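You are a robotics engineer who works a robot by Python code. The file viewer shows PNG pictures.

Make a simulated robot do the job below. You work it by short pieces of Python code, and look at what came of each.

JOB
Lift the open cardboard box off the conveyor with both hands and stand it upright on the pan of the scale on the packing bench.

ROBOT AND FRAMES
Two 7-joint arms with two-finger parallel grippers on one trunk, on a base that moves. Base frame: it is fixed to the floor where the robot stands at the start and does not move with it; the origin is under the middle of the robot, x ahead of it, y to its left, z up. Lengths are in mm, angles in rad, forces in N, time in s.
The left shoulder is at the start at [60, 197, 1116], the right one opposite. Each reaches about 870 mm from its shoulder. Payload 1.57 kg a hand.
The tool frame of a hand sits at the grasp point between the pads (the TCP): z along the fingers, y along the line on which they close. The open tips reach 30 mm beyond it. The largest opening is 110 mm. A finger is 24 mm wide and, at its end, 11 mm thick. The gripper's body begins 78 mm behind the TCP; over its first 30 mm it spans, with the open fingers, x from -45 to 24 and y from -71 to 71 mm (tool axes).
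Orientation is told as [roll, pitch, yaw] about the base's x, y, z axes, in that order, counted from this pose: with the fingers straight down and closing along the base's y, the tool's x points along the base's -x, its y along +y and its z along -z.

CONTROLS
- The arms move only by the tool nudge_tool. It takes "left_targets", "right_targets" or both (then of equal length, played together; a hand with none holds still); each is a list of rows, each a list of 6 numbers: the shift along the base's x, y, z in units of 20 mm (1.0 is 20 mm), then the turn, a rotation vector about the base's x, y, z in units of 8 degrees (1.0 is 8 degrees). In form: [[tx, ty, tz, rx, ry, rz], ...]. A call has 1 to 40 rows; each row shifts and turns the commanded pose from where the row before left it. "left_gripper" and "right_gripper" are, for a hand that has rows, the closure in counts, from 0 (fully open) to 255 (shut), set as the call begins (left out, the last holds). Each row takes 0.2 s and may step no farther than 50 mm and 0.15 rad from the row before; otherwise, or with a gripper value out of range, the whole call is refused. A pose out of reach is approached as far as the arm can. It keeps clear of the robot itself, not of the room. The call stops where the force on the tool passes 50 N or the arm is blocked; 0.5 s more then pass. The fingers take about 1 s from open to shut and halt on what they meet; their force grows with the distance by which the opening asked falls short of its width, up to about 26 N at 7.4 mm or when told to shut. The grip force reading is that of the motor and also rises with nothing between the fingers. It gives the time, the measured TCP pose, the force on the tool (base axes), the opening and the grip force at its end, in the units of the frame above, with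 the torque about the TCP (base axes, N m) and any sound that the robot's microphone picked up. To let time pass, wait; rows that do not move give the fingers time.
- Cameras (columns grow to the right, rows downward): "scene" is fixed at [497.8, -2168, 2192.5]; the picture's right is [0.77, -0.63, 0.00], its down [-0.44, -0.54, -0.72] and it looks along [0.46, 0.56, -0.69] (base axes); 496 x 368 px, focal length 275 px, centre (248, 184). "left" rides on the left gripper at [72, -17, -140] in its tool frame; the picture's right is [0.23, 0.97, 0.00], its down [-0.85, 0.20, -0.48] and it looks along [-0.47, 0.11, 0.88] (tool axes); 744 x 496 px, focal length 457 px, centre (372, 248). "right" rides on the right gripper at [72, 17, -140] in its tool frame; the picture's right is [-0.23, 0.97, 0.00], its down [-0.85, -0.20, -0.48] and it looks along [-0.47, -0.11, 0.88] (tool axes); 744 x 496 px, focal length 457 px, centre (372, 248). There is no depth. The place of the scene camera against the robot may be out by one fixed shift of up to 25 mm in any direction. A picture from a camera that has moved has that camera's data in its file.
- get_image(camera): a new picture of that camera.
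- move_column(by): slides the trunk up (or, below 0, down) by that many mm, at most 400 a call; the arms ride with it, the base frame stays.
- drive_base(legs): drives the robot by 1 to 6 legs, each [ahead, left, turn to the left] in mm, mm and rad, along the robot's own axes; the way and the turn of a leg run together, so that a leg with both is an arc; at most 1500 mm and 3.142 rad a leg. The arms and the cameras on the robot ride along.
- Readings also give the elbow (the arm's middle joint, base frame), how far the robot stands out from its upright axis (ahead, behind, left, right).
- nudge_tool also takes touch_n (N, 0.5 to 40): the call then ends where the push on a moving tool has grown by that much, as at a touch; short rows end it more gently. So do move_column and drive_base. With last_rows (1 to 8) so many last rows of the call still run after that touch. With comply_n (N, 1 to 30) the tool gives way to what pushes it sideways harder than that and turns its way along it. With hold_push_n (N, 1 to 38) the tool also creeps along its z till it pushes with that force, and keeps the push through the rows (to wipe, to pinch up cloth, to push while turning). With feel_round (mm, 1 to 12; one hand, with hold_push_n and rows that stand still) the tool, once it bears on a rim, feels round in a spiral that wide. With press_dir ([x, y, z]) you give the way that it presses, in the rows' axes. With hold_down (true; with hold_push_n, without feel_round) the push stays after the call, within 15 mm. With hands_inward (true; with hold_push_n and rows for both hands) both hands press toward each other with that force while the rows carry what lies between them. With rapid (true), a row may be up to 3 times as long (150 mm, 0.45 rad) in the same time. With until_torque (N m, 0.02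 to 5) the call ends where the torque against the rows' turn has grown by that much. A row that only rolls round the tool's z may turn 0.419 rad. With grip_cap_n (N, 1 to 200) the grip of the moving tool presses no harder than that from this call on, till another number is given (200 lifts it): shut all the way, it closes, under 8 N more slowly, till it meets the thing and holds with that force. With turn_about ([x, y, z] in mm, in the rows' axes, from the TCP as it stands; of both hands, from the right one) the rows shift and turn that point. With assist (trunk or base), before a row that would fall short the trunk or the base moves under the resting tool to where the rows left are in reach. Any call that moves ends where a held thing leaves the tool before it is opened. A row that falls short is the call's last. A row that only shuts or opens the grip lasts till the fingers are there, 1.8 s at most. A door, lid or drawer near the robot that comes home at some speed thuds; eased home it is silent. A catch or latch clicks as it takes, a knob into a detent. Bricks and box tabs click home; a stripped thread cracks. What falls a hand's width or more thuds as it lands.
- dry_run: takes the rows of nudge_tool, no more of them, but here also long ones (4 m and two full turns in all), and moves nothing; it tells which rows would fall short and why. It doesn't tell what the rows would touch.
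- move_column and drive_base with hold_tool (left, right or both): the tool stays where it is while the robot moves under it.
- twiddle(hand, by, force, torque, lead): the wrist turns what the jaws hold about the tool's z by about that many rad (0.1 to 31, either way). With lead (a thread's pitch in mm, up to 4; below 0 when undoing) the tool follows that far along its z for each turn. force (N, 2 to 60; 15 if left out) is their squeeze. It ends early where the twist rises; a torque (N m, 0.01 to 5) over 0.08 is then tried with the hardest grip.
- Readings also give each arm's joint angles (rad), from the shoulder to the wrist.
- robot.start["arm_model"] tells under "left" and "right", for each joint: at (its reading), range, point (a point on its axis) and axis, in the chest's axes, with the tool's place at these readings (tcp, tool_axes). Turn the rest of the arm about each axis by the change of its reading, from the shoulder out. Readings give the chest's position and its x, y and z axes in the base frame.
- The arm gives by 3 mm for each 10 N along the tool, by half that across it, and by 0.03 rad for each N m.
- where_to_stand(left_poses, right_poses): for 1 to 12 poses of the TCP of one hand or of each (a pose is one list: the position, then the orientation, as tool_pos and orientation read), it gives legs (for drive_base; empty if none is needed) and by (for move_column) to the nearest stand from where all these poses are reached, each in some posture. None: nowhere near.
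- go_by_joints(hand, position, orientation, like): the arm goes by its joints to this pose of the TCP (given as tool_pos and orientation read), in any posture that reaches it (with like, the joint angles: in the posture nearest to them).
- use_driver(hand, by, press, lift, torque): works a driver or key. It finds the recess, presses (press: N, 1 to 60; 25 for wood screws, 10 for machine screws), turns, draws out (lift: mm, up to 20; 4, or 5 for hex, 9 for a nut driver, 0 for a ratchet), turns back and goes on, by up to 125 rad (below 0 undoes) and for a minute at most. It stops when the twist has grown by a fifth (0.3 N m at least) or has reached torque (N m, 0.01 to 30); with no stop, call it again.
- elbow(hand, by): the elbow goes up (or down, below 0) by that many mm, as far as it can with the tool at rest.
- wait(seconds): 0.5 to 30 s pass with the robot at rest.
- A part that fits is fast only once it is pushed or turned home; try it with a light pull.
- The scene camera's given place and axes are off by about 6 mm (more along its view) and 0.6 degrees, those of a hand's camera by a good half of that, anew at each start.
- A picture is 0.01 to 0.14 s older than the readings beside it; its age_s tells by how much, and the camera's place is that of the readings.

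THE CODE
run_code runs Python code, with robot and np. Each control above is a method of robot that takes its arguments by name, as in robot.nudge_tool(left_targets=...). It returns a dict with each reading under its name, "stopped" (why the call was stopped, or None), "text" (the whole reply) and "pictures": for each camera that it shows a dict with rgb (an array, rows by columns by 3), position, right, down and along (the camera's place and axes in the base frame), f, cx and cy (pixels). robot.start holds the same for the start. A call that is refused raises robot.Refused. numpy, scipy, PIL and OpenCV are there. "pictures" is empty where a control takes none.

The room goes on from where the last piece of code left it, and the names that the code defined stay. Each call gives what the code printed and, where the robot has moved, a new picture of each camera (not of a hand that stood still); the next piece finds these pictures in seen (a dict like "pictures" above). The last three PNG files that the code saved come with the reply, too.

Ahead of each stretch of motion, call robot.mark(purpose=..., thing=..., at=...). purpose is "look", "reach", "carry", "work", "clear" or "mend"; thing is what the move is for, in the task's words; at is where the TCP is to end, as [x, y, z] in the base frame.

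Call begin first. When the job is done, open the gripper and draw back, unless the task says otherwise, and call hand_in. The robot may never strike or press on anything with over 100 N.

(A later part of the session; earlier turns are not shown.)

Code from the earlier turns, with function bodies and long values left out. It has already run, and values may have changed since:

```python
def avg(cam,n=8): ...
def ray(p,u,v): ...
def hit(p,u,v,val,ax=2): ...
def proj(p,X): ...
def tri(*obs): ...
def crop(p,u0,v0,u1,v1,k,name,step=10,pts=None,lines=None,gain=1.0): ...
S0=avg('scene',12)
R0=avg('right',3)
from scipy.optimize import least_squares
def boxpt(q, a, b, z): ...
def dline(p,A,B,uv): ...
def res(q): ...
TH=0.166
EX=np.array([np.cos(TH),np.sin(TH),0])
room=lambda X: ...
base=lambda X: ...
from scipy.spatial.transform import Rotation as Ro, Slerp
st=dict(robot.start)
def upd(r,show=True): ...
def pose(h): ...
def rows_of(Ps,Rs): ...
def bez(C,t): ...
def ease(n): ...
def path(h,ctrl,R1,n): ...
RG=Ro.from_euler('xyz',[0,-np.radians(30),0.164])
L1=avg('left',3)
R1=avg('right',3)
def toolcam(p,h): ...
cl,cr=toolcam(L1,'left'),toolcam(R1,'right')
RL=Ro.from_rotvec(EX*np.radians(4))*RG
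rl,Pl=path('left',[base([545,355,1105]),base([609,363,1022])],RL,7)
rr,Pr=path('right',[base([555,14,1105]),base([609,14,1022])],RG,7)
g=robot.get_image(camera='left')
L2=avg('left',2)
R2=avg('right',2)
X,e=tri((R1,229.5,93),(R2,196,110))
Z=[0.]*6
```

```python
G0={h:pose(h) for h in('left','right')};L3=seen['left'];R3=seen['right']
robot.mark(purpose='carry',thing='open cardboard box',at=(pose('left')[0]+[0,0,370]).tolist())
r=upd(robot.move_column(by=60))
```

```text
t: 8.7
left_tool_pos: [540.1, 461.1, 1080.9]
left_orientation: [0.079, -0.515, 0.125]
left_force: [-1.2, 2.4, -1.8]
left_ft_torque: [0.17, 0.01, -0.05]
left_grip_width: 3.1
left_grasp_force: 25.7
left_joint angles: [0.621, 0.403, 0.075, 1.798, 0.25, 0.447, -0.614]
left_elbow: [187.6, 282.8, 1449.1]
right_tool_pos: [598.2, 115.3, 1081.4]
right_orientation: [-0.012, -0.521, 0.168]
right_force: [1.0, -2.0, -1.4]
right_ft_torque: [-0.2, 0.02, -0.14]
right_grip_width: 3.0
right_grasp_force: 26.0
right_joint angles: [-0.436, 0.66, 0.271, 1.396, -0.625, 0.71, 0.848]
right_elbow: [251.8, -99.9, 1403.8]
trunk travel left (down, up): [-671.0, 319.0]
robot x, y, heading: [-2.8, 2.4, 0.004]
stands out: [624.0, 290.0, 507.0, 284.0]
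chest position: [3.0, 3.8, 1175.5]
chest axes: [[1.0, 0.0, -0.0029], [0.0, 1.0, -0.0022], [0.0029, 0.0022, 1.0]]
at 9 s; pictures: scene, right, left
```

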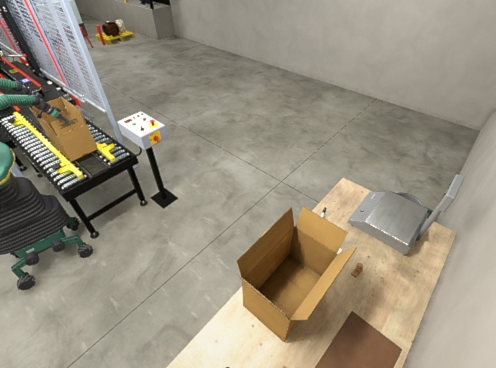

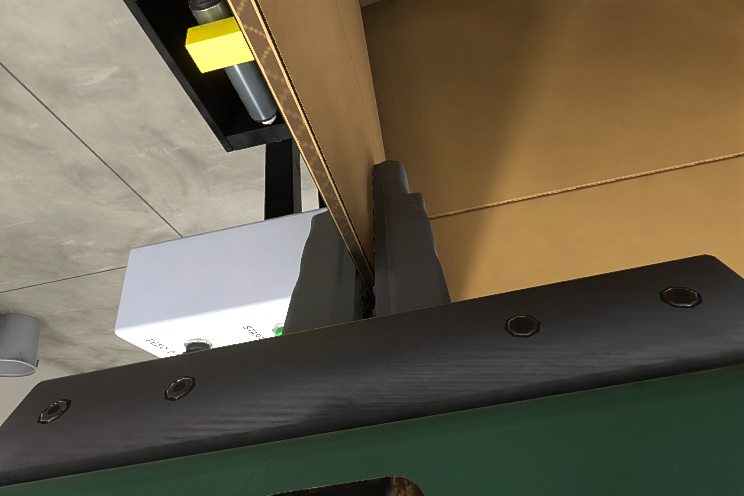

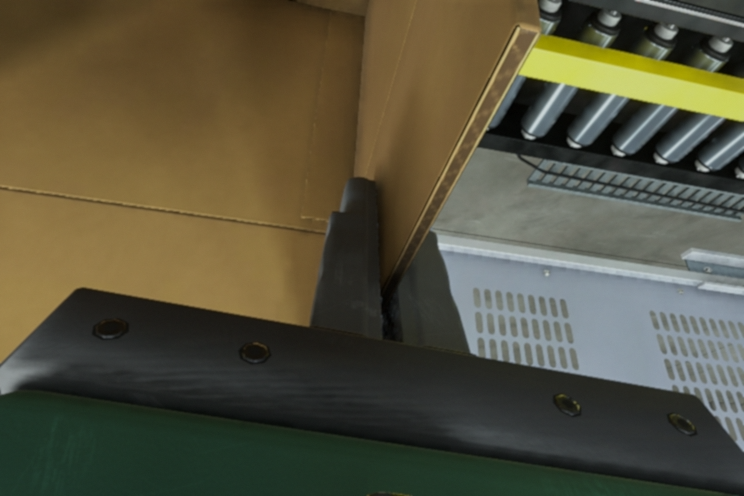

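```python
r=upd(robot.move_column(by=305))
def rot2(a): return np.array([[np.cos(a),-np.sin(a)],[np.sin(a),np.cos(a)]])
def Vm(w): return np.eye(2) if abs(w)<1e-6 else np.array([[np.sin(w),-(1-np.cos(w))],[1-np.cos(w),np.sin(w)]])/w
def leg(A,B):
    w=B[2]-A[2];v=np.linalg.solve(Vm(w),rot2(-A[2])@(np.array(B[:2])-A[:2]));return [float(v[0]),float(v[1]),float(w)]
def sim(A,l,n=30): return [np.r_[A[:2]+rot2(A[2])@Vm(l[2]*t)@np.array(l[:2])*t,A[2]+l[2]*t] for t in np.linspace(0,1,n)]
def rpose():
    x,y,h=st['robot x, y, heading'];return np.r_[room([x,y,0])[:2],h-TH]
def rectpts(x0,x1,y0,y1,n=12):
    t=np.linspace(0,1,n);return np.vstack([np.c_[x0+(x1-x0)*t,0*t+y] for y in(y0,y1)]+[np.c_[0*t+x,y0+(y1-y0)*t] for x in(x0,x1)])
def drect(P,R): return np.hypot(np.maximum(0,np.maximum(R[0]-P[:,0],P[:,0]-R[1])),np.maximum(0,np.maximum(R[2]-P[:,1],P[:,1]-R[3]))).min()
A0=rpose()
foot=rectpts(-290,290,-240,240)
boxr=(rectpts(485,740,10,375)-A0[:2])@rot2(-A0[2]).T
obs={'leg':(294,374,-128,-48),'conv':(285,915,-230,900),'post':(940,1320,-400,-20),'bench':(-200,1700,-2500,-1770)}
def check(W):
    A=A0;legs=[]
    for B in W:
        l=leg(A,np.array(B));legs.append(l);S=sim(A,l)
        print(np.round(l,2).tolist(),{k:round(min(drect(foot@rot2(s[2]).T+s[:2],R) for s in S)) for k,R in obs.items()},'box-otherbox',round(min(drect(boxr@rot2(s[2]).T+s[:2],(450,980,-2150,-1790)) for s in S)),S[15])
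        A=np.array(B)
    return legs
legs=check([[-200,-620,-.2],[450,-950,-.8],[1390,-1200,-np.pi/2]])
print()
legs2=check([[-230,-850,-.35],[1390,-1200,-np.pi/2]])
print([room(hit(S0,*uv,0)) for uv in[(0,260),(0,300),(0,367)]])
```

```text
t: 12.8
left_tool_pos: [541.3, 459.3, 1386.8]
left_orientation: [0.079, -0.515, 0.125]
left_force: [-0.1, 2.2, -1.1]
left_ft_torque: [0.2, 0.0, -0.03]
left_grip_width: 3.1
left_grasp_force: 26.0
left_joint angles: [0.62, 0.4, 0.073, 1.799, 0.248, 0.447, -0.613]
left_elbow: [186.6, 284.0, 1756.3]
right_tool_pos: [597.9, 115.6, 1385.7]
right_orientation: [-0.012, -0.521, 0.168]
right_force: [0.3, -2.2, -1.1]
right_ft_torque: [-0.2, 0.03, -0.04]
right_grip_width: 3.0
right_grasp_force: 26.3
right_joint angles: [-0.44, 0.656, 0.264, 1.4, -0.618, 0.707, 0.845]
right_elbow: [251.1, -97.1, 1707.5]
trunk travel left (down, up): [-976.0, 14.0]
robot x, y, heading: [-2.8, 2.4, 0.004]
stands out: [625.0, 290.0, 507.0, 283.0]
chest position: [4.6, 3.3, 1479.3]
chest axes: [[1.0, 0.0, -0.0027], [0.0, 1.0, -0.0021], [0.0027, 0.0021, 1.0]]
[-82.29, -648.27, -0.04] {'leg': 14, 'conv': 0, 'post': 644, 'bench': 857} box-otherbox 1149 [-101.6 -320.3   -0.2]
[739.68, 22.36, -0.6] {'leg': 338, 'conv': 241, 'post': 475, 'bench': 445} box-otherbox 410 [ 161.3 -741.7   -0.5]
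[599.77, 796.64, -0.77] {'leg': 449, 'conv': 334, 'post': 193, 'bench': 280} box-otherbox 378 [ 961.  -987.8   -1.2]

[-4.28, -883.98, -0.19] {'leg': 9, 'conv': 0, 'post': 640, 'bench': 595} box-otherbox 808 [-100.1 -443.7   -0.3]
[1294.26, 1199.98, -1.22] {'leg': 235, 'conv': 133, 'post': 65, 'bench': 280} box-otherbox 454 [ 664.8 -776.6   -1. ]
[array([-352.6,  298.1,    0. ]), array([-468.9, -112.4,    0. ]), array([-617.2, -635.9,    0. ])]
at 13 s; pictures: scene, right, left
```

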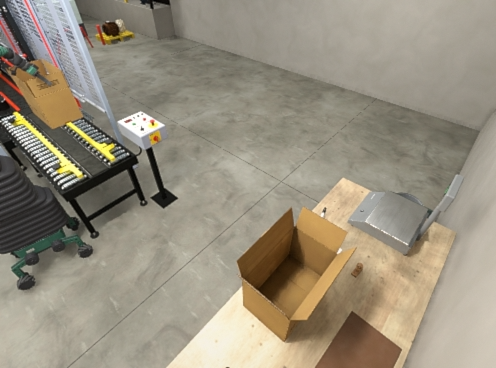

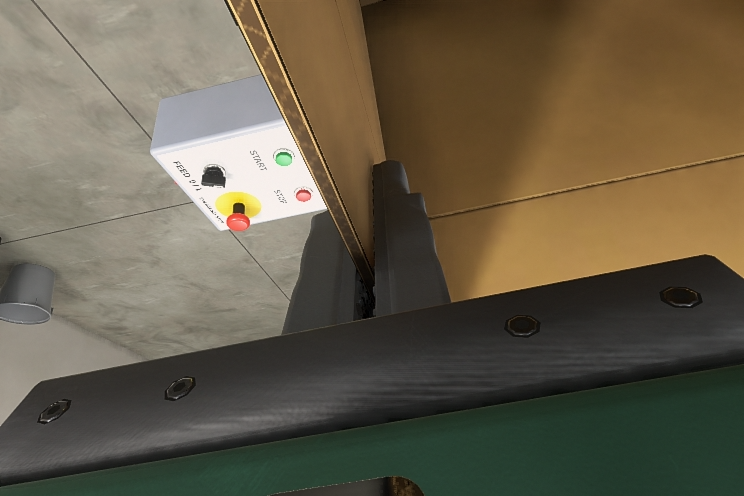

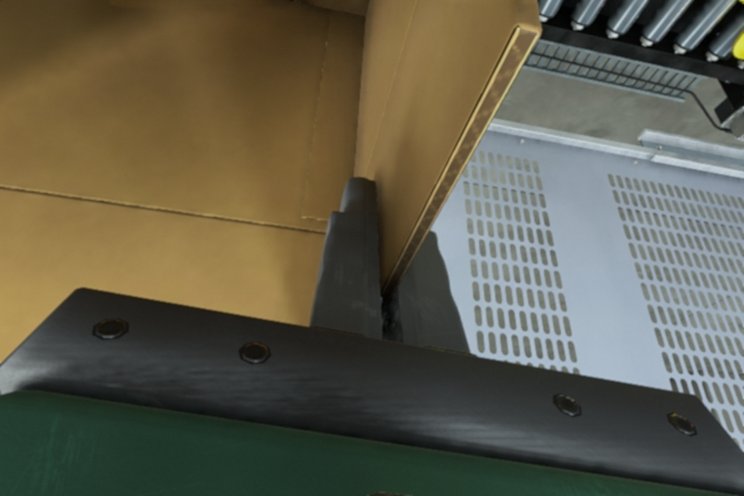

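```python
legs=check([[-130,-150,A0[2]],[-110,-660,-.25],[450,-970,-.8],[1390,-1200,-np.pi/2]])
robot.mark(purpose='carry',thing='open cardboard box',at=base([1390+457,-1200-545,1386]).tolist())
r=upd(robot.drive_base(legs=legs))
print(rpose().tolist(),room(pose('left')[0]),room(pose('right')[0]))
```

```text
[-101.31, -171.42, 0.0] {'leg': 14, 'conv': 0, 'post': 644, 'bench': 1336} box-otherbox 1647 [-68.4 -76.2  -0.2]
[123.94, -495.29, -0.09] {'leg': 83, 'conv': 66, 'post': 712, 'bench': 806} box-otherbox 1072 [-114.1 -413.6   -0.2]
[648.1, 12.59, -0.55] {'leg': 357, 'conv': 259, 'post': 486, 'bench': 425} box-otherbox 390 [ 201.2 -781.7   -0.5]
[580.77, 804.35, -0.77] {'leg': 469, 'conv': 351, 'post': 205, 'bench': 280} box-otherbox 365 [ 959.  -997.5   -1.2]
t: 25.6
left_tool_pos: [2093.8, -1428.8, 1387.9]
left_orientation: [0.08, -0.518, -1.298]
left_force: [2.2, 1.6, -1.6]
left_ft_torque: [0.0, -0.19, -0.07]
left_grip_width: 3.1
left_grasp_force: 26.0
left_joint angles: [0.618, 0.398, 0.073, 1.798, 0.246, 0.449, -0.611]
left_elbow: [1866.3, -1101.0, 1754.3]
right_tool_pos: [1760.6, -1535.8, 1386.1]
right_orientation: [-0.013, -0.521, -1.255]
right_force: [-2.5, -1.0, -1.9]
right_ft_torque: [-0.02, 0.2, -0.05]
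right_grip_width: 3.0
right_grasp_force: 26.3
right_joint angles: [-0.44, 0.656, 0.264, 1.398, -0.618, 0.709, 0.843]
right_elbow: [1499.5, -1225.2, 1708.1]
trunk travel left (down, up): [-976.0, 14.0]
robot x, y, heading: [1558.9, -959.9, -1.42]
stands out: [625.0, 322.0, 507.0, 297.0]
chest position: [1562.3, -965.5, 1481.1]
chest axes: [[0.149, -0.9888, -0.0029], [0.9888, 0.149, -0.0024], [0.0028, -0.0025, 1.0]]
cut short: leg 4
[1378.8581558632434, -1204.2953981517223, -1.5859999999999999] [ 1828.9 -1755.1  1387.9] [ 1482.6 -1805.6  1386.1]
at 26 s; pictures: scene, right, left
```

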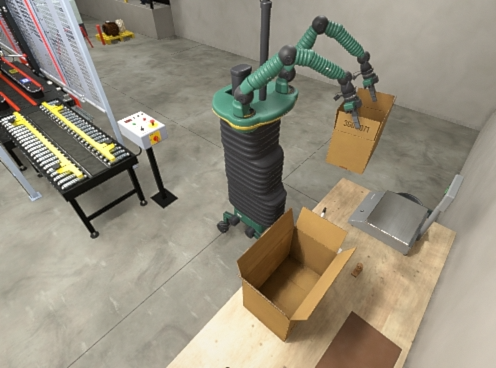

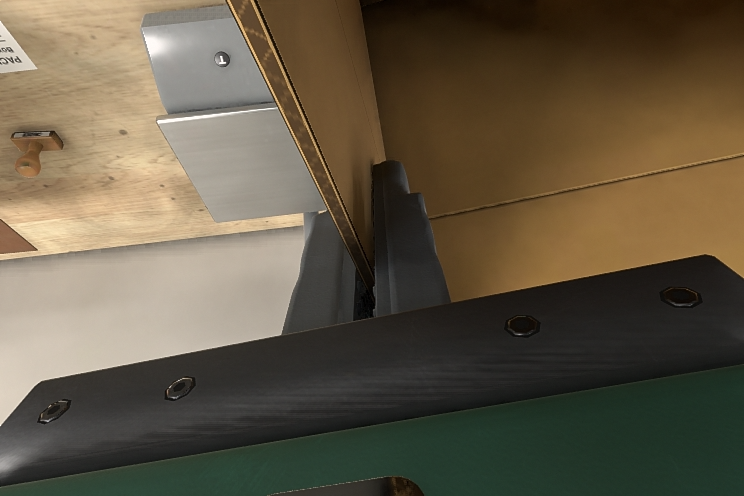

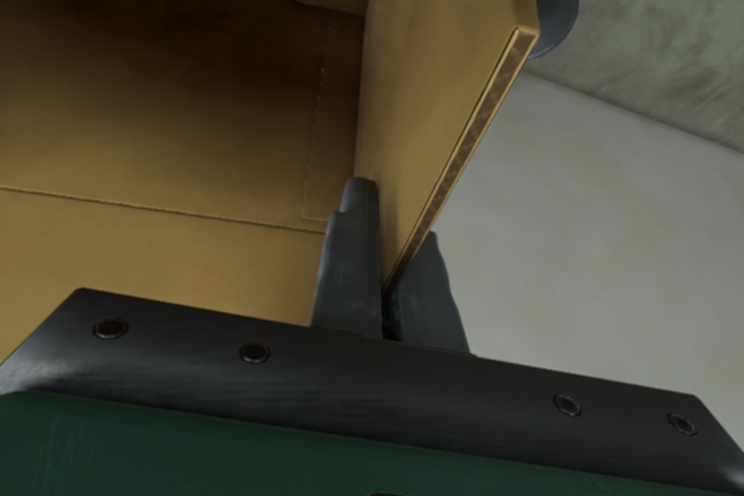

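```python
print(r['stopped'],[k for k in r])
S4=avg('scene',8);R4=avg('right',3);L4=avg('left',2)
for nm,o in [('pan front',((R4,157,122),(S4,365,221.5))),('pan back',((R4,215,222),(S4,408,245.3))),('T',((R4,222.5,60),(S4,362,210.5))),('knot',((R4,123,132),(S4,368.6,256.6))),('board',((R4,38,251),(S4,352.2,311.2))),('stamp',((R4,28,166),(S4,359.8,265.7)))]:
    X,e=tri(*o);print(nm,room(X),e)
# box model carried by hands
def boxnow(a,b,z):
    X=base([ (498,720)[a],(12,371)[b],z]);out=[]
    for h in('left','right'):
        P,R=pose(h);P0,R0_=G0[h];out.append(P+(R*R0_.inv()).apply(X-P0))
    return np.mean(out,0)
def boxlines():
    Ls=[]
    for z in(707,947):
        c=[boxnow(0,0,z),boxnow(1,0,z),boxnow(1,1,z),boxnow(0,1,z)]
        Ls+=[(c[i],c[(i+1)%4]) for i in range(4)]
    return Ls+[(boxnow(a,b,707),boxnow(a,b,1058)) for a in(0,1) for b in(0,1)]
crop(S4,300,60,470,270,7,'a.png',lines=boxlines(),pts=[pose('left')[0],pose('right')[0]])
crop(R4,0,0,400,300,3.5,'b.png',20)
crop(S4,180,60,340,260,7,'c.png',20,gain=1.3)
print([room(boxnow(a,b,707)) for a in(0,1) for b in(0,1)])
```

```text
None ['stopped', 'text', 't', 'left_tool_pos', 'left_orientation', 'left_force', 'left_ft_torque', 'left_grip_width', 'left_grasp_force', 'left_joint angles', 'left_elbow', 'right_tool_pos', 'right_orientation', 'right_force', 'right_ft_torque', 'right_grip_width', 'right_grasp_force', 'right_joint angles', 'right_elbow', 'trunk travel left (down, up)', 'robot x, y, heading', 'stands out', 'chest position', 'chest axes', 'cut short', 'pictures']
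pan front [ 1242.6 -2076.3  1008.7] [12.1, 12.1]
pan back [ 1238.8 -2303.6  1006.4] [14.0, 14.0]
T [ 1340.8 -2024.6   973.6] [12.4, 12.4]
knot [ 1129.6 -2177.5   904.7] [13.5, 13.5]
board [  846.8 -2300.7   952.2] [68.5, 68.5]
stamp [ 1005.8 -2167.4   965.9] [13.4, 13.4]
[array([ 1463.2, -1697.7,  1070.5]), array([ 1818.3, -1644.9,  1069.9]), array([ 1495.9, -1917.3,  1071. ]), array([ 1851. , -1864.4,  1070.3])]
at 26 s; pictures: a.png, b.png, c.png
```

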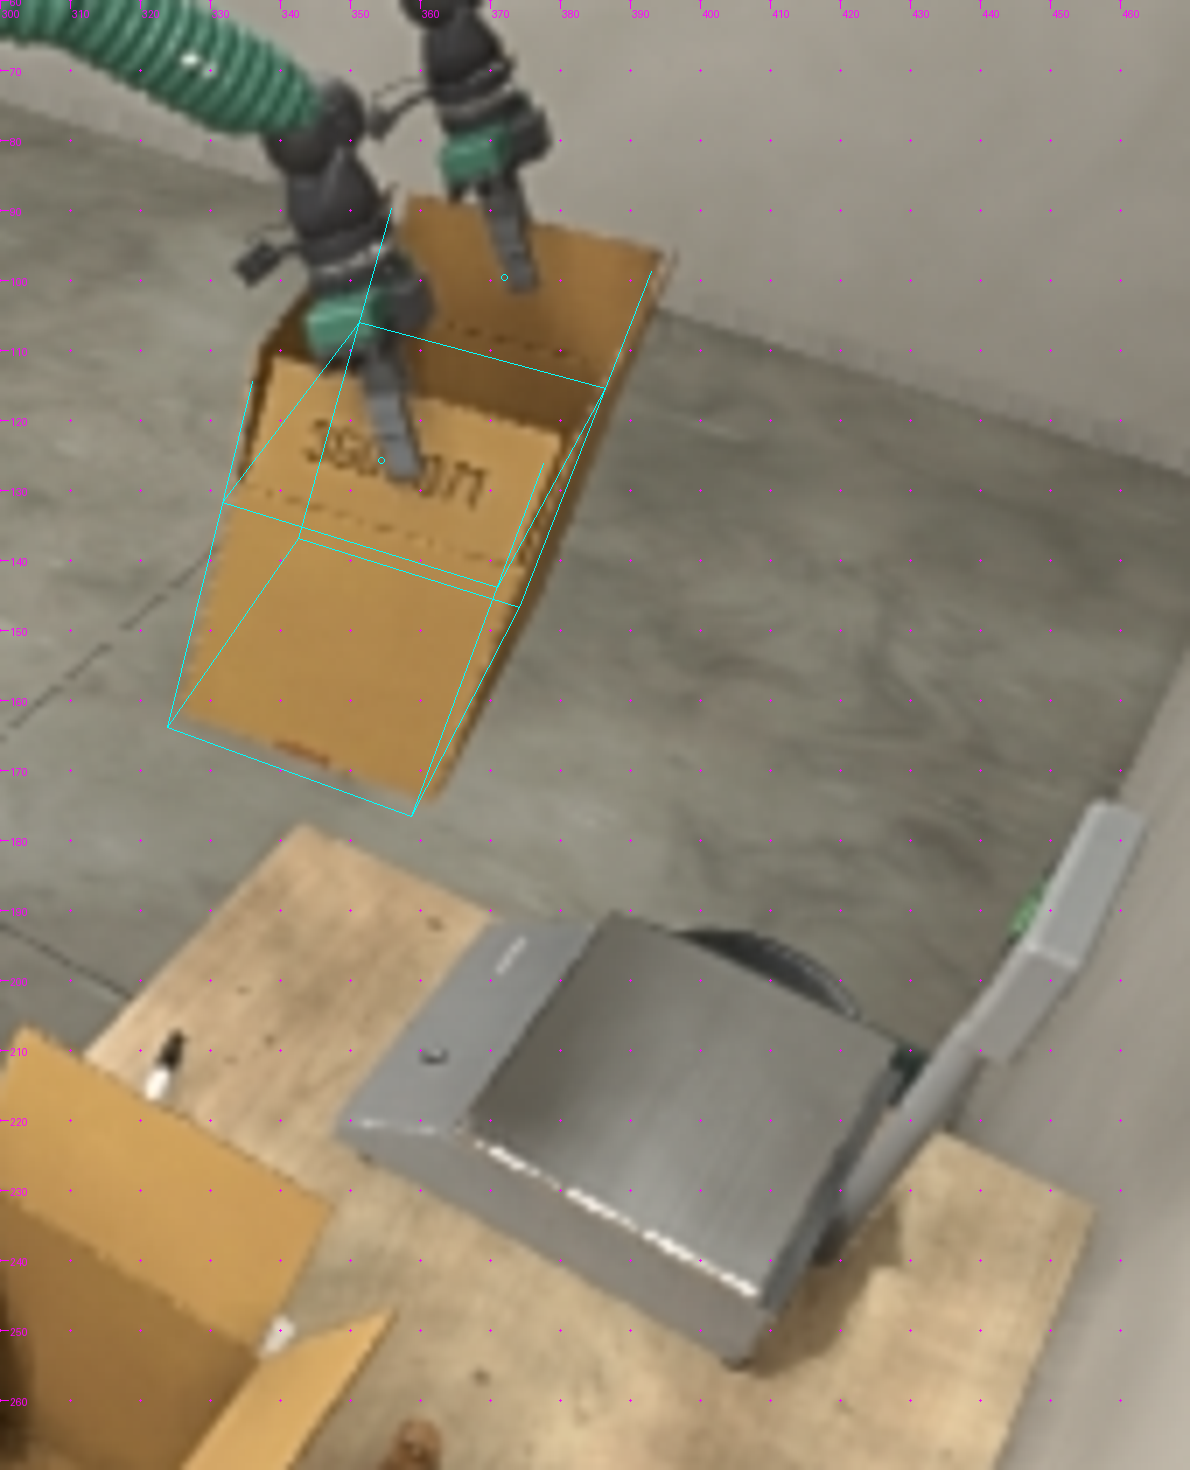

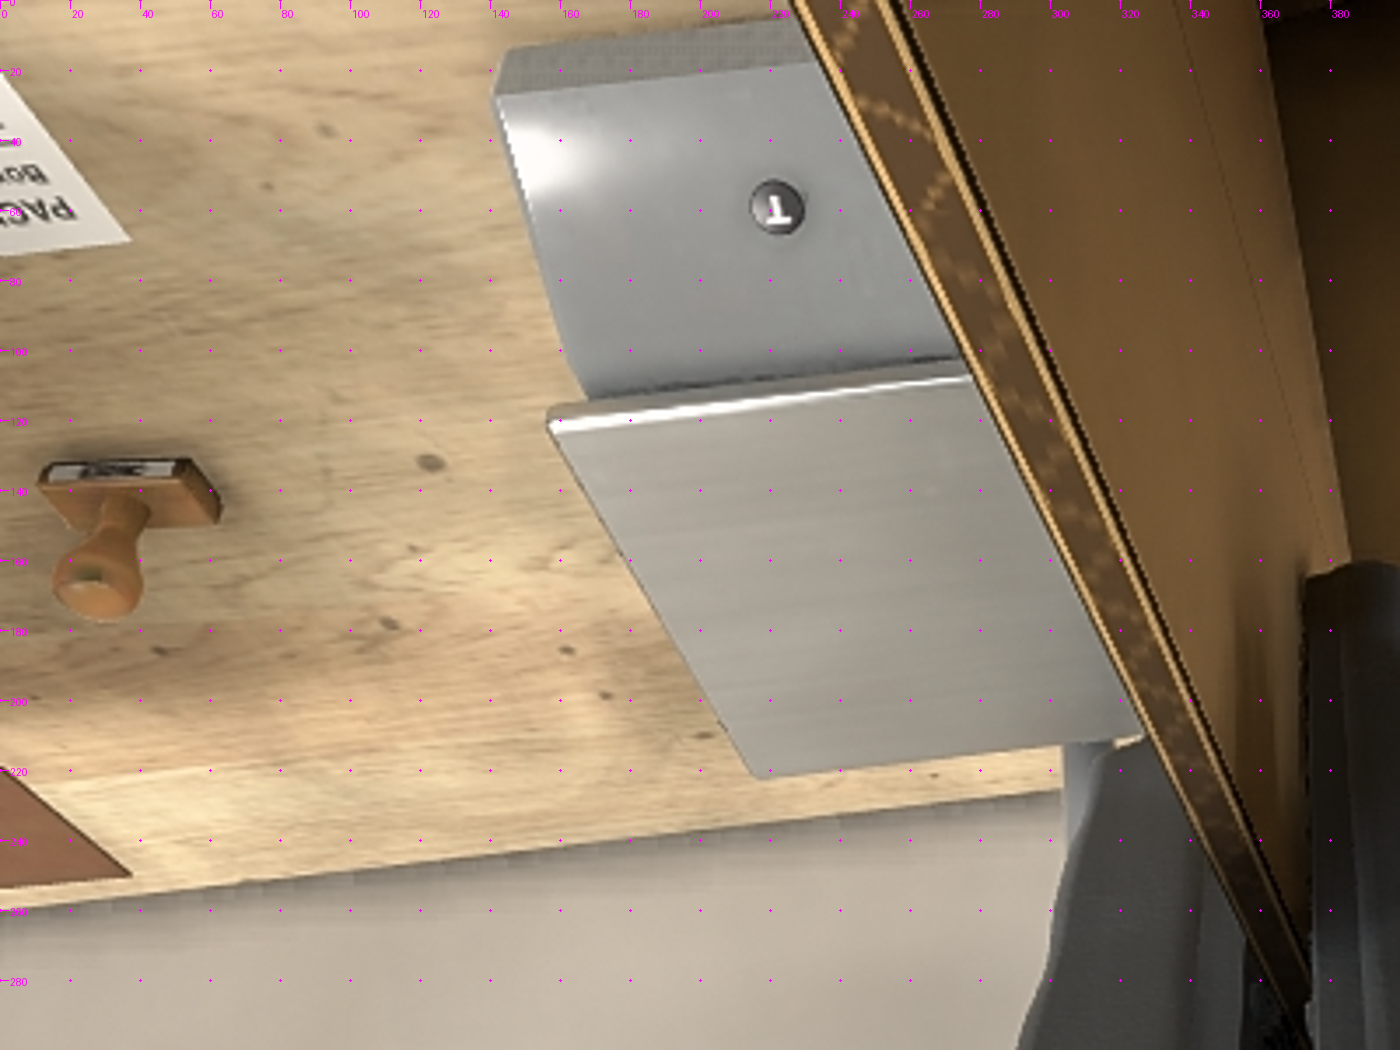

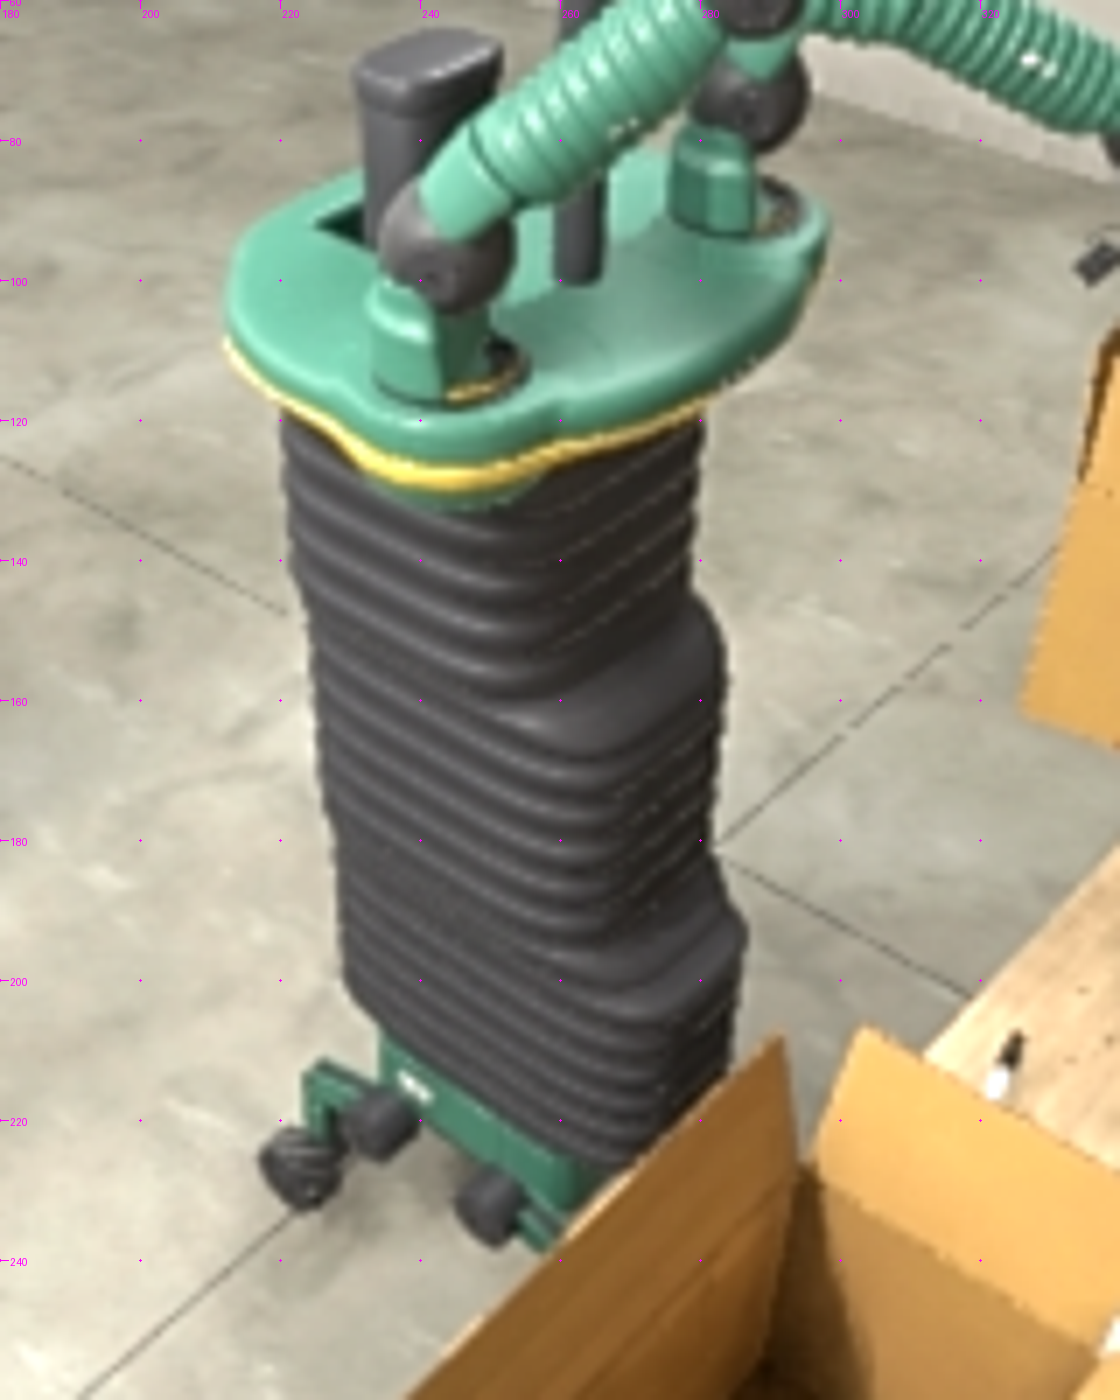

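```python
def adj(p,d,M=np.eye(3)):
    c=dict(p);c['position']=p['position']+M@d[:3];R=Ro.from_rotvec(M@d[3:6])
    for k in('right','down','along'):c[k]=R.apply(p[k])
    return c
def adjc(p,d): return adj(p,d,np.array([p['right'],p['down'],p['along']]).T)
P4={h:pose(h) for h in('left','right')}
def carried(X,PP):
    return np.mean([PP[h][0]+(PP[h][1]*G0[h][1].inv()).apply(X-G0[h][0]) for h in PP],0)
feat={'pf':[('R4',157,122),('S',365.3,221.3)],'pb':[('R4',215,222.5),('S',408.3,245.3)],'T':[('R4',222.5,60),('S',362,210.3)],
'knot':[('R4',123,132),('S',368.6,256.6)],'board':[('R4',38,250),('S',402,349.3)],'stamp':[('R4',28,166),('S',359.8,265.7)],
'start':[('R1',300.5,315),('S',134,124)],'guide':[('R0',281,255),('S',83,174.3)],'guide2':[('R1',229.5,93),('R2',196,110),('S',115.3,158)]}
cams0={'R4':R4,'R1':R1,'R2':R2,'R0':R0}
X0=[tri(*[({**cams0,'S':S4}[c],u,v) for c,u,v in o])[0] for o in feat.values()]
def res2(x):
    S=adj(S4,x[:6]);C={k:adjc(p,x[6:12]) for k,p in cams0.items()};C['S']=S
    xa,xb,ya,yb,z0,z1=x[12:18];r=[]
    for o,X in zip(feat.values(),x[18:].reshape(-1,3)):
        for c,u,v in o: r+=list((proj(C[c],X)-(u,v))/(.6 if c=='S' else 2))
    B=lambda a,b,z:base([(xa,xb)[a],(ya,yb)[b],z])
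    for a,b,z,uv in[(0,0,z0,(325.7,162)),(1,0,z0,(361.7,174.6)),(0,0,z1,(333.7,128.7)),(1,0,z1,(374.3,141.2))]: r+=list((proj(S,carried(B(a,b,z),P4))-uv)/.6)
    for a,b,z,uv in[(1,0,z0,(100,154)),(0,0,z1,(62,143)),(1,0,z1,(89,130.3))]: r+=list((proj(S,B(a,b,z))-uv)/.7)
    r.append(dline(S,carried(B(0,1,z1),P4),carried(B(1,1,z1),P4),(375,109.7))/.6)
    r+=list((proj(S,P4['right'][0]+P4['right'][1].apply([0,-4,-30]))-(357.7,128.2))/.8)
    r+=list((proj(S,P4['left'][0]+P4['left'][1].apply([0,-4,-30]))-(374.8,101.7))/.8)
    Xc=base([xb-3,ya+3,z1]);r+=list((proj(C['R1'],Xc)-(388,164))/2)+list((proj(C['R2'],Xc)-(401,223))/2)
    for uv in[(456,192),(497,293)]: r.append(dline(C['R0'],B(0,0,700),B(0,0,900),uv)/3)
    c=adjc(cr,x[6:12])
    for X,uv in[((11.5,56.5,30),(515,133)),((11.5,-56.5,30),(229,199)),((-11.5,56.5,30),(519,189)),((-11.5,-56.5,30),(249,249))]: r+=list((proj(c,X)-uv)/3)
    r+=list(x[:3]/15)+list(x[3:6]/.008)+list(x[6:9]/3.5)+list(x[9:12]/.006)+[(yb-370.5)/2]
    return np.array(r)
o=least_squares(res2,np.r_[np.zeros(12),498,720,12,371,707,947,np.ravel(X0)],x_scale='jac');x=o.x
print(np.round(x[:12],4).tolist(),x[12:18],o.fun)
for k,X in zip(feat,x[18:].reshape(-1,3)):print(k,room(X))
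dS,dR,BX=x[:6],x[6:12],x[12:18]
Sa=adj(S4,dS);Ra=adjc(R4,dR);zp=x[18:].reshape(-1,3)[:2,2].mean();zb=x[18:].reshape(-1,3)[3,2]
PAN=np.array([room(hit(Sa,*uv,zp)) for uv in[(365.3,221.3),(387.5,190),(428,209.5),(408.3,245.3)]]);print(PAN,PAN.mean(0))
print('R pan',[room(hit(Ra,*uv,zp)) for uv in[(157,122),(278,108),(215,222.5),(326,210.5)]])
print('bench',[room(hit(Sa,*uv,zb)) for uv in[(343.5,177.5),(456,232.5),(167,367)]])
for z in (1280,1310,1340): print('display',[room(hit(Sa,*uv,z)) for uv in[(446,195),(456,174.5)]])
```

```text
[-6.0761, 8.1415, -14.0405, 0.0031, 0.0031, -0.0048, 0.1658, 4.0641, 3.6102, -0.006, 0.0026, 0.0007] [498.3 723.1  13.6 370.1 707.4 948.7] [ 0.1  0.2 -0.3  0.1  0.1  0.1 -0.1  0.   0.1  0.1 -0.2  0.   0.1  0.1
 -0.1  0.  -0.2 -0.2  0.2 -0.   0.2  0.2 -0.3  0.   0.1  0.2 -0.   0.3
  0.1  0.1 -0.2  0.3  0.   0.2 -0.1 -0.3  0.1 -0.3  0.2 -0.2 -0.2 -0.1
  0.4  0.6 -0.2 -0.   1.   0.  -1.2 -0.4  0.7  0.1  0.8  0.2  0.3  0.1
  0.1 -0.2 -0.2  0.  -0.1 -0.4  0.3 -0.2  0.4 -0.  -0.2 -0.   0.5  0.1
 -0.5 -0.4  0.5 -0.9  0.4  0.4 -0.6  0.   1.2  1.  -1.   0.4  0.1 -0.2]
pf [ 1236.  -2078.7  1004.5]
pb [ 1232.3 -2305.   1003.8]
T [ 1334.5 -2026.6   968.2]
knot [ 1122.4 -2179.2   900.6]
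board [  797.3 -2463.    901.7]
stamp [  997.9 -2168.9   962.6]
start [1016.6 -165.9  940.5]
guide [ 489.2 -165.   732. ]
guide2 [ 767.5 -168.   732.3]
[[ 1237.2 -2079.2  1004.1]
 [ 1550.5 -2079.8  1004.1]
 [ 1545.1 -2309.3  1004.1]
 [ 1232.3 -2305.2  1004.1]] [ 1391.3 -2193.4  1004.1]
R pan [array([ 1235.7, -2078.4,  1004.1]), array([ 1390.8, -2077.9,  1004.1]), array([ 1232.4, -2303.9,  1004.1]), array([ 1421.5, -2306.4,  1004.1])]
bench [array([ 1599.8, -1794.5,   900.6]), array([ 1591.6, -2488.1,   900.6]), array([  125.5, -1780.9,   900.6])]
display [array([ 1356. , -2321.9,  1280. ]), array([ 1538. , -2322.4,  1280. ])]
display [array([ 1315. , -2318.2,  1310. ]), array([ 1490.9, -2318.7,  1310. ])]
display [array([ 1274. , -2314.5,  1340. ]), array([ 1443.9, -2314.9,  1340. ])]
at 26 s; pictures: none, as the robot has not moved
```

```python
def hitroom(p,u,v,val,ax):
    o_,d=ray(p,u,v);o_,d=room(o_),room(d);return o_+d*(val-o_[ax])/d[ax]
print('display side',[hitroom(Sa,*uv,1304,0) for uv in[(446,195),(454,198),(444,212),(438,208)]])
print('post',[hitroom(Sa,*uv,1391,0) for uv in[(418.5,231),(436,208)]])
def PP(): return {h:pose(h) for h in('left','right')}
def boxnow(a,b,z): return carried(base([BX[0]+(BX[1]-BX[0])*a,BX[2]+(BX[3]-BX[2])*b,z]),PP())
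def boxpose():
    c=boxnow(.5,.5,BX[4]);e=room(pose('left')[0]-pose('right')[0]);e0=room(G0['left'][0]-G0['right'][0])
    return c,np.arctan2(e[1],e[0])-np.arctan2(e0[1],e0[0])
def carry_rows(ctrl,dyaw,n):
    c,_=boxpose();T=ease(n);out={}
    for h in('left','right'):
        p,R=pose(h);Rz=[Ro.from_rotvec([0,0,dyaw*min(1,t/.8)]) for t in T]
        out[h+'_targets']=rows_of([c+bez([np.zeros(3)]+ctrl,t)+Q.apply(p-c) for t,Q in zip(T,Rz)],[Q*R for Q in Rz])
    return out
c,yw=boxpose();print(room(c),yw)
TG=base([1391,-2180,1004+25]);TY=-np.pi/2-.008
D=TG-c-base([12,-245,0]);print(room(D))
k=carry_rows([base([room(D)[0]*.8,room(D)[1]*.4,0]),D*[1,1,.2],D],TY-yw-.012,20)
print(robot.dry_run(**{a:b+[[0,0,-1.3,0,0,0]] for a,b in k.items()})['text'])
```

```text
display side [array([ 1304. , -2317.2,  1318. ]), array([ 1304. , -2347.3,  1320.1]), array([ 1304. , -2349.1,  1229.6]), array([ 1304. , -2321.4,  1236.1])]
post [array([ 1391. , -2318.8,   971.3]), array([ 1391. , -2322.8,  1161.3])]
[ 1657.7 -1782.7  1070.8] -1.4319307023380903
[-278.7 -152.3  -41.8]
every row is in reach
at 26 s; pictures: scene
```

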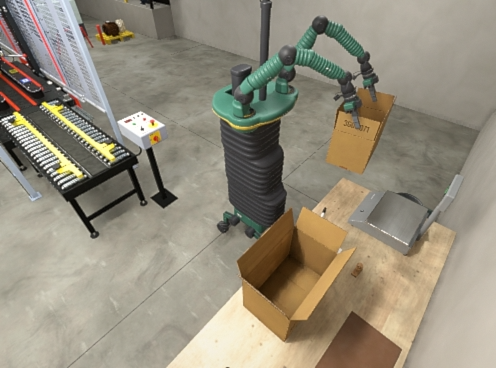

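```python
l=leg(rpose(),np.array([1391,-1449,-np.pi/2-.003]));print(l)
robot.mark(purpose='carry',thing='open cardboard box',at=base([1391+175,-2180,1320]).tolist())
r=upd(robot.drive_base(legs=[l]))
c,yw=boxpose();print(rpose().tolist(),room(c),yw)
```

```text
[244.58547202678753, 14.368660917084695, 0.012203673205103405]
t: 27.9
left_tool_pos: [2151.0, -1665.2, 1386.1]
left_orientation: [0.082, -0.512, -1.29]
left_force: [1.1, 0.4, -1.4]
left_ft_torque: [-0.03, -0.06, -0.08]
left_grip_width: 3.1
left_grasp_force: 25.7
left_joint angles: [0.614, 0.401, 0.07, 1.794, 0.244, 0.452, -0.607]
left_elbow: [1920.8, -1342.6, 1752.4]
right_tool_pos: [1819.1, -1777.6, 1385.5]
right_orientation: [-0.015, -0.517, -1.242]
right_force: [-0.9, -0.5, -2.0]
right_ft_torque: [0.03, 0.05, 0.0]
right_grip_width: 3.2
right_grasp_force: 26.1
right_joint angles: [-0.442, 0.66, 0.264, 1.393, -0.618, 0.716, 0.843]
right_elbow: [1558.9, -1464.2, 1705.0]
trunk travel left (down, up): [-976.0, 14.0]
robot x, y, heading: [1613.2, -1201.6, -1.41]
stands out: [628.0, 328.0, 507.0, 302.0]
chest position: [1614.6, -1207.9, 1479.8]
chest axes: [[0.1595, -0.9872, -0.0047], [0.9872, 0.1595, -0.0021], [0.0028, -0.0043, 1.0]]
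[1392.47354104995, -1451.6453552696032, -1.5759999999999998] [ 1675.1 -2026.3  1069.3] -1.4161234630929975
at 28 s; pictures: scene, right, left
```

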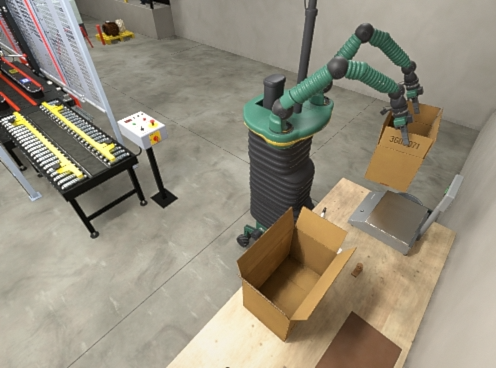

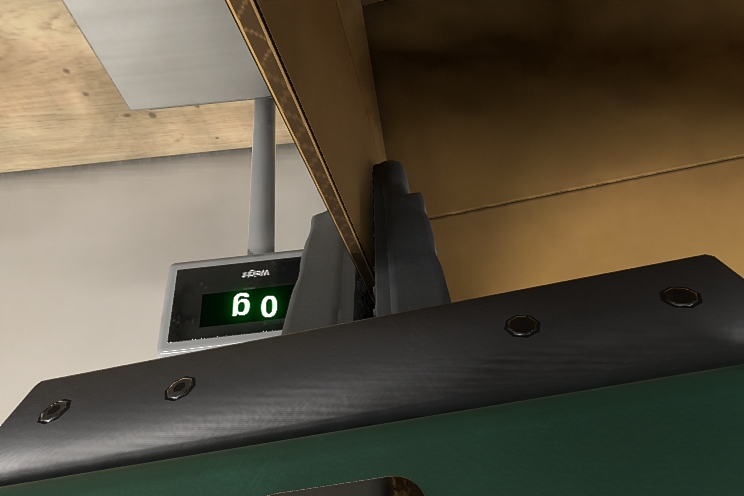

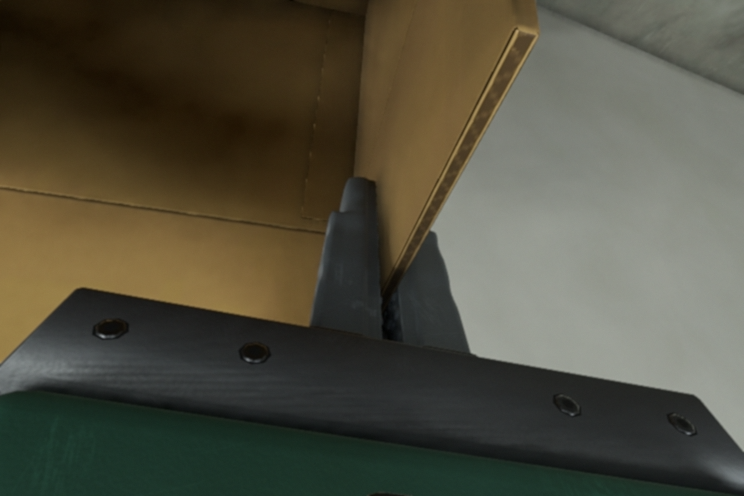

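```python
R5=adjc(avg('right',2),dR)
for nm,ob in [('pan back',((R5,131,109.5),(Sa,408.3,245.3),(Ra,215,222.5))),('disp top',((R5,158,351),(Sa,446,195))),('disp bot',((R5,170,265),(Sa,438,208)))]:
    X,e=tri(*ob);print(nm,room(X),e)
print(room(hit(R5,272,96,1004)),room(hit(R5,131,109.5,1004)),hitroom(R5,263,180,-2332,1))
# far flap's top edge relative to the box's far wall
R1a=adjc(R1,dR);print(room(hit(R1a,406,276,1060)),room(hit(R1a,744,209,1060)),BX)
c,yw=boxpose();TG=base([1391,-2180,1004+20]);D=TG-c;d=room(D);print(d,TY-yw)
k=carry_rows([base([d[0]*.7,d[1]*.35,0]),base([d[0],d[1]*.97,0]),D],TY-yw,20)
print(robot.dry_run(**k)['text'])
```

```text
pan back [ 1231.7 -2304.8  1004.3] [0.9, 0.5, 0.9]
disp top [ 1304.1 -2317.1  1317.6] [0.3, 0.3]
disp bot [ 1305.1 -2319.1  1231. ] [4.2, 4.2]
[ 1404.3 -2306.8  1004. ] [ 1230.5 -2305.4  1004. ] [ 1389.7 -2332.   1116.5]
[ 728.2   14.4 1060. ] [ 729.2  267.5 1060. ] [498.3 723.1  13.6 370.1 707.4 948.7]
[-284.1 -153.7  -45.3] -0.16267286370189904
every row is in reach
at 28 s; pictures: scene
```

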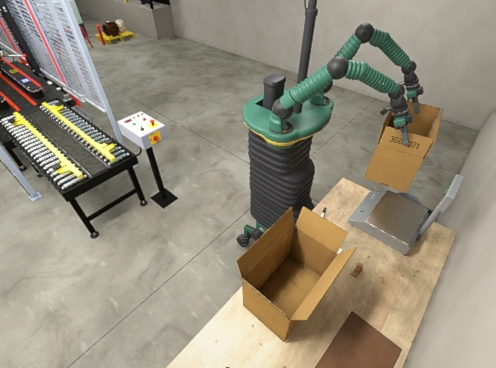

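```python
robot.mark(purpose='carry',thing='open cardboard box',at=base([1391+175,-2180,1320]).tolist())
r=upd(robot.nudge_tool(**k))
c,yw=boxpose();print(room(c),yw,[room(boxnow(a,b,BX[4])) for a in(0,1) for b in(0,1)])
S6=adj(avg('scene',6),dS)
crop(S6,320,100,480,270,8,'a.png',lines=boxlines())
```

```text
t: 32.9
left_tool_pos: [1901.5, -1888.9, 1344.2]
left_orientation: [0.079, -0.51, -1.452]
left_force: [-1.2, 0.0, -1.3]
left_ft_torque: [0.24, 0.13, -0.15]
left_grip_width: 3.1
left_grasp_force: 25.8
left_joint angles: [-0.124, 0.812, -0.106, 1.241, -0.028, 0.579, 0.07]
left_elbow: [1824.7, -1480.0, 1669.5]
right_tool_pos: [1557.9, -1946.3, 1342.4]
right_orientation: [-0.012, -0.524, -1.407]
right_force: [0.3, 0.3, -1.4]
right_ft_torque: [-0.21, -0.12, -0.05]
right_grip_width: 3.2
right_grasp_force: 26.0
right_joint angles: [0.117, 0.822, 0.288, 1.257, -0.431, 0.585, 0.326]
right_elbow: [1443.5, -1540.7, 1666.2]
left joints allow a turn about the tool's z of: [3.665, -3.316]
right joints allow a turn about the tool's z of: [3.491, -3.665]
trunk travel left (down, up): [-976.0, 14.0]
robot x, y, heading: [1613.2, -1201.8, -1.41]
stands out: [750.0, 327.0, 305.0, 302.0]
chest position: [1610.6, -1207.9, 1479.8]
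chest axes: [[0.1595, -0.9872, -0.0039], [0.9872, 0.1595, 0.0002], [0.0004, -0.0039, 1.0]]
[ 1390.7 -2178.6  1027.2] -1.5771307288733127 [array([ 1213.1, -2065.3,  1027.6]), array([ 1569.5, -2067.1,  1027. ]), array([ 1211.9, -2290.1,  1027.4]), array([ 1568.4, -2291.9,  1026.9])]
at 33 s; pictures: scene, right, left, a.png
```

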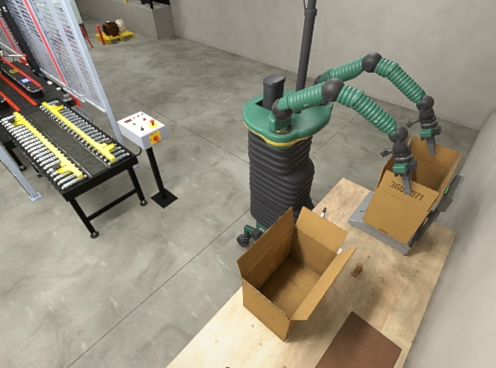

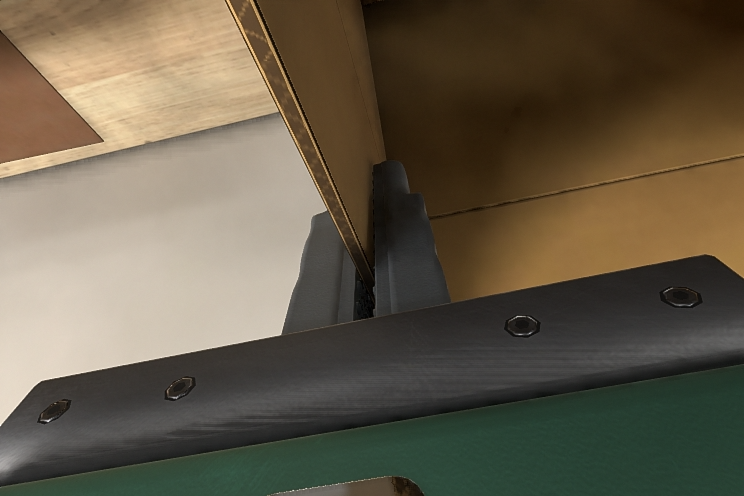

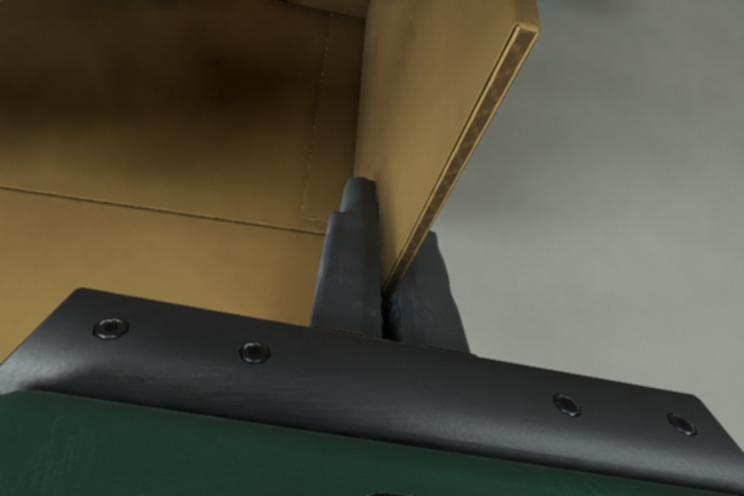

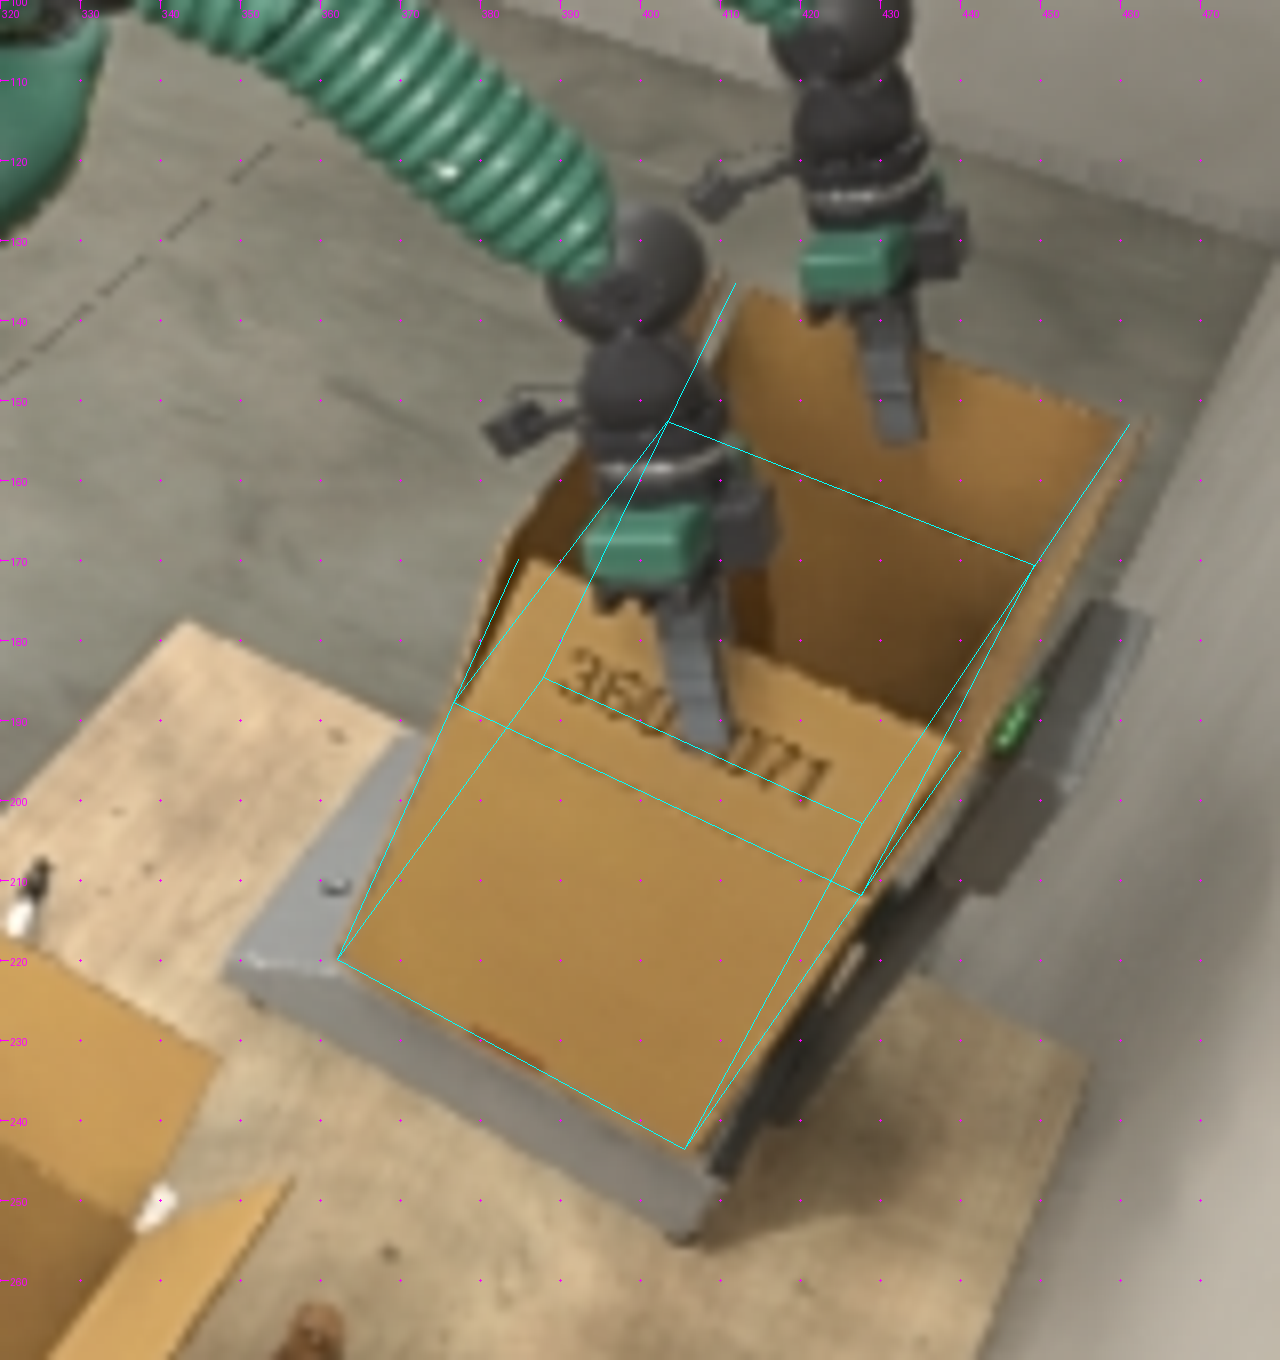

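```python
rows=[list(base([0,-1,-4.5])/20)+[0,0,0]]*3+[[0,0,-.1,0,0,0]]*10
r=upd(robot.nudge_tool(left_targets=rows,right_targets=rows,touch_n=3))
c,yw=boxpose();print(room(c),yw,[room(boxnow(a,b,BX[4])) for a in(0,1) for b in(0,1)])
S7=adj(avg('scene',6),dS)
crop(S7,320,100,480,270,8,'a.png',0)
```

```text
t: 34.6
left_tool_pos: [1902.3, -1889.3, 1326.8]
left_orientation: [0.082, -0.515, -1.449]
left_force: [-1.3, -0.7, 0.7]
left_ft_torque: [0.17, 0.06, 0.03]
left_grip_width: 3.1
left_grasp_force: 26.4
left_joint angles: [-0.127, 0.84, -0.113, 1.251, -0.031, 0.536, 0.08]
left_elbow: [1826.8, -1483.1, 1661.7]
right_tool_pos: [1556.4, -1949.3, 1327.0]
right_orientation: [-0.013, -0.524, -1.402]
right_force: [0.8, -0.9, -1.4]
right_ft_torque: [-0.46, -0.21, 0.02]
right_grip_width: 3.1
right_grasp_force: 25.7
right_joint angles: [0.11, 0.857, 0.278, 1.244, -0.436, 0.564, 0.326]
right_elbow: [1447.0, -1553.4, 1661.8]
left joints allow a turn about the tool's z of: [3.665, -3.316]
right joints allow a turn about the tool's z of: [3.491, -3.665]
trunk travel left (down, up): [-976.0, 14.0]
robot x, y, heading: [1613.2, -1201.7, -1.41]
stands out: [753.0, 327.0, 305.0, 302.0]
chest position: [1610.7, -1207.8, 1479.7]
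chest axes: [[0.1595, -0.9872, -0.0039], [0.9872, 0.1595, 0.0001], [0.0005, -0.0038, 1.0]]
stopped in row 6 (right hand): the force on the tool changed by as much as was asked; the commanded pose now lies on the row's line, as far along as the tool got
[ 1390.3 -2181.   1010.5] -1.5709053830238073 [array([ 1212.2, -2068.5,  1010.5]), array([ 1568.6, -2068.8,  1010.2]), array([ 1212. , -2293.3,  1010.9]), array([ 1568.5, -2293.6,  1010.6])]
at 35 s; pictures: scene, right, left, a.png
```

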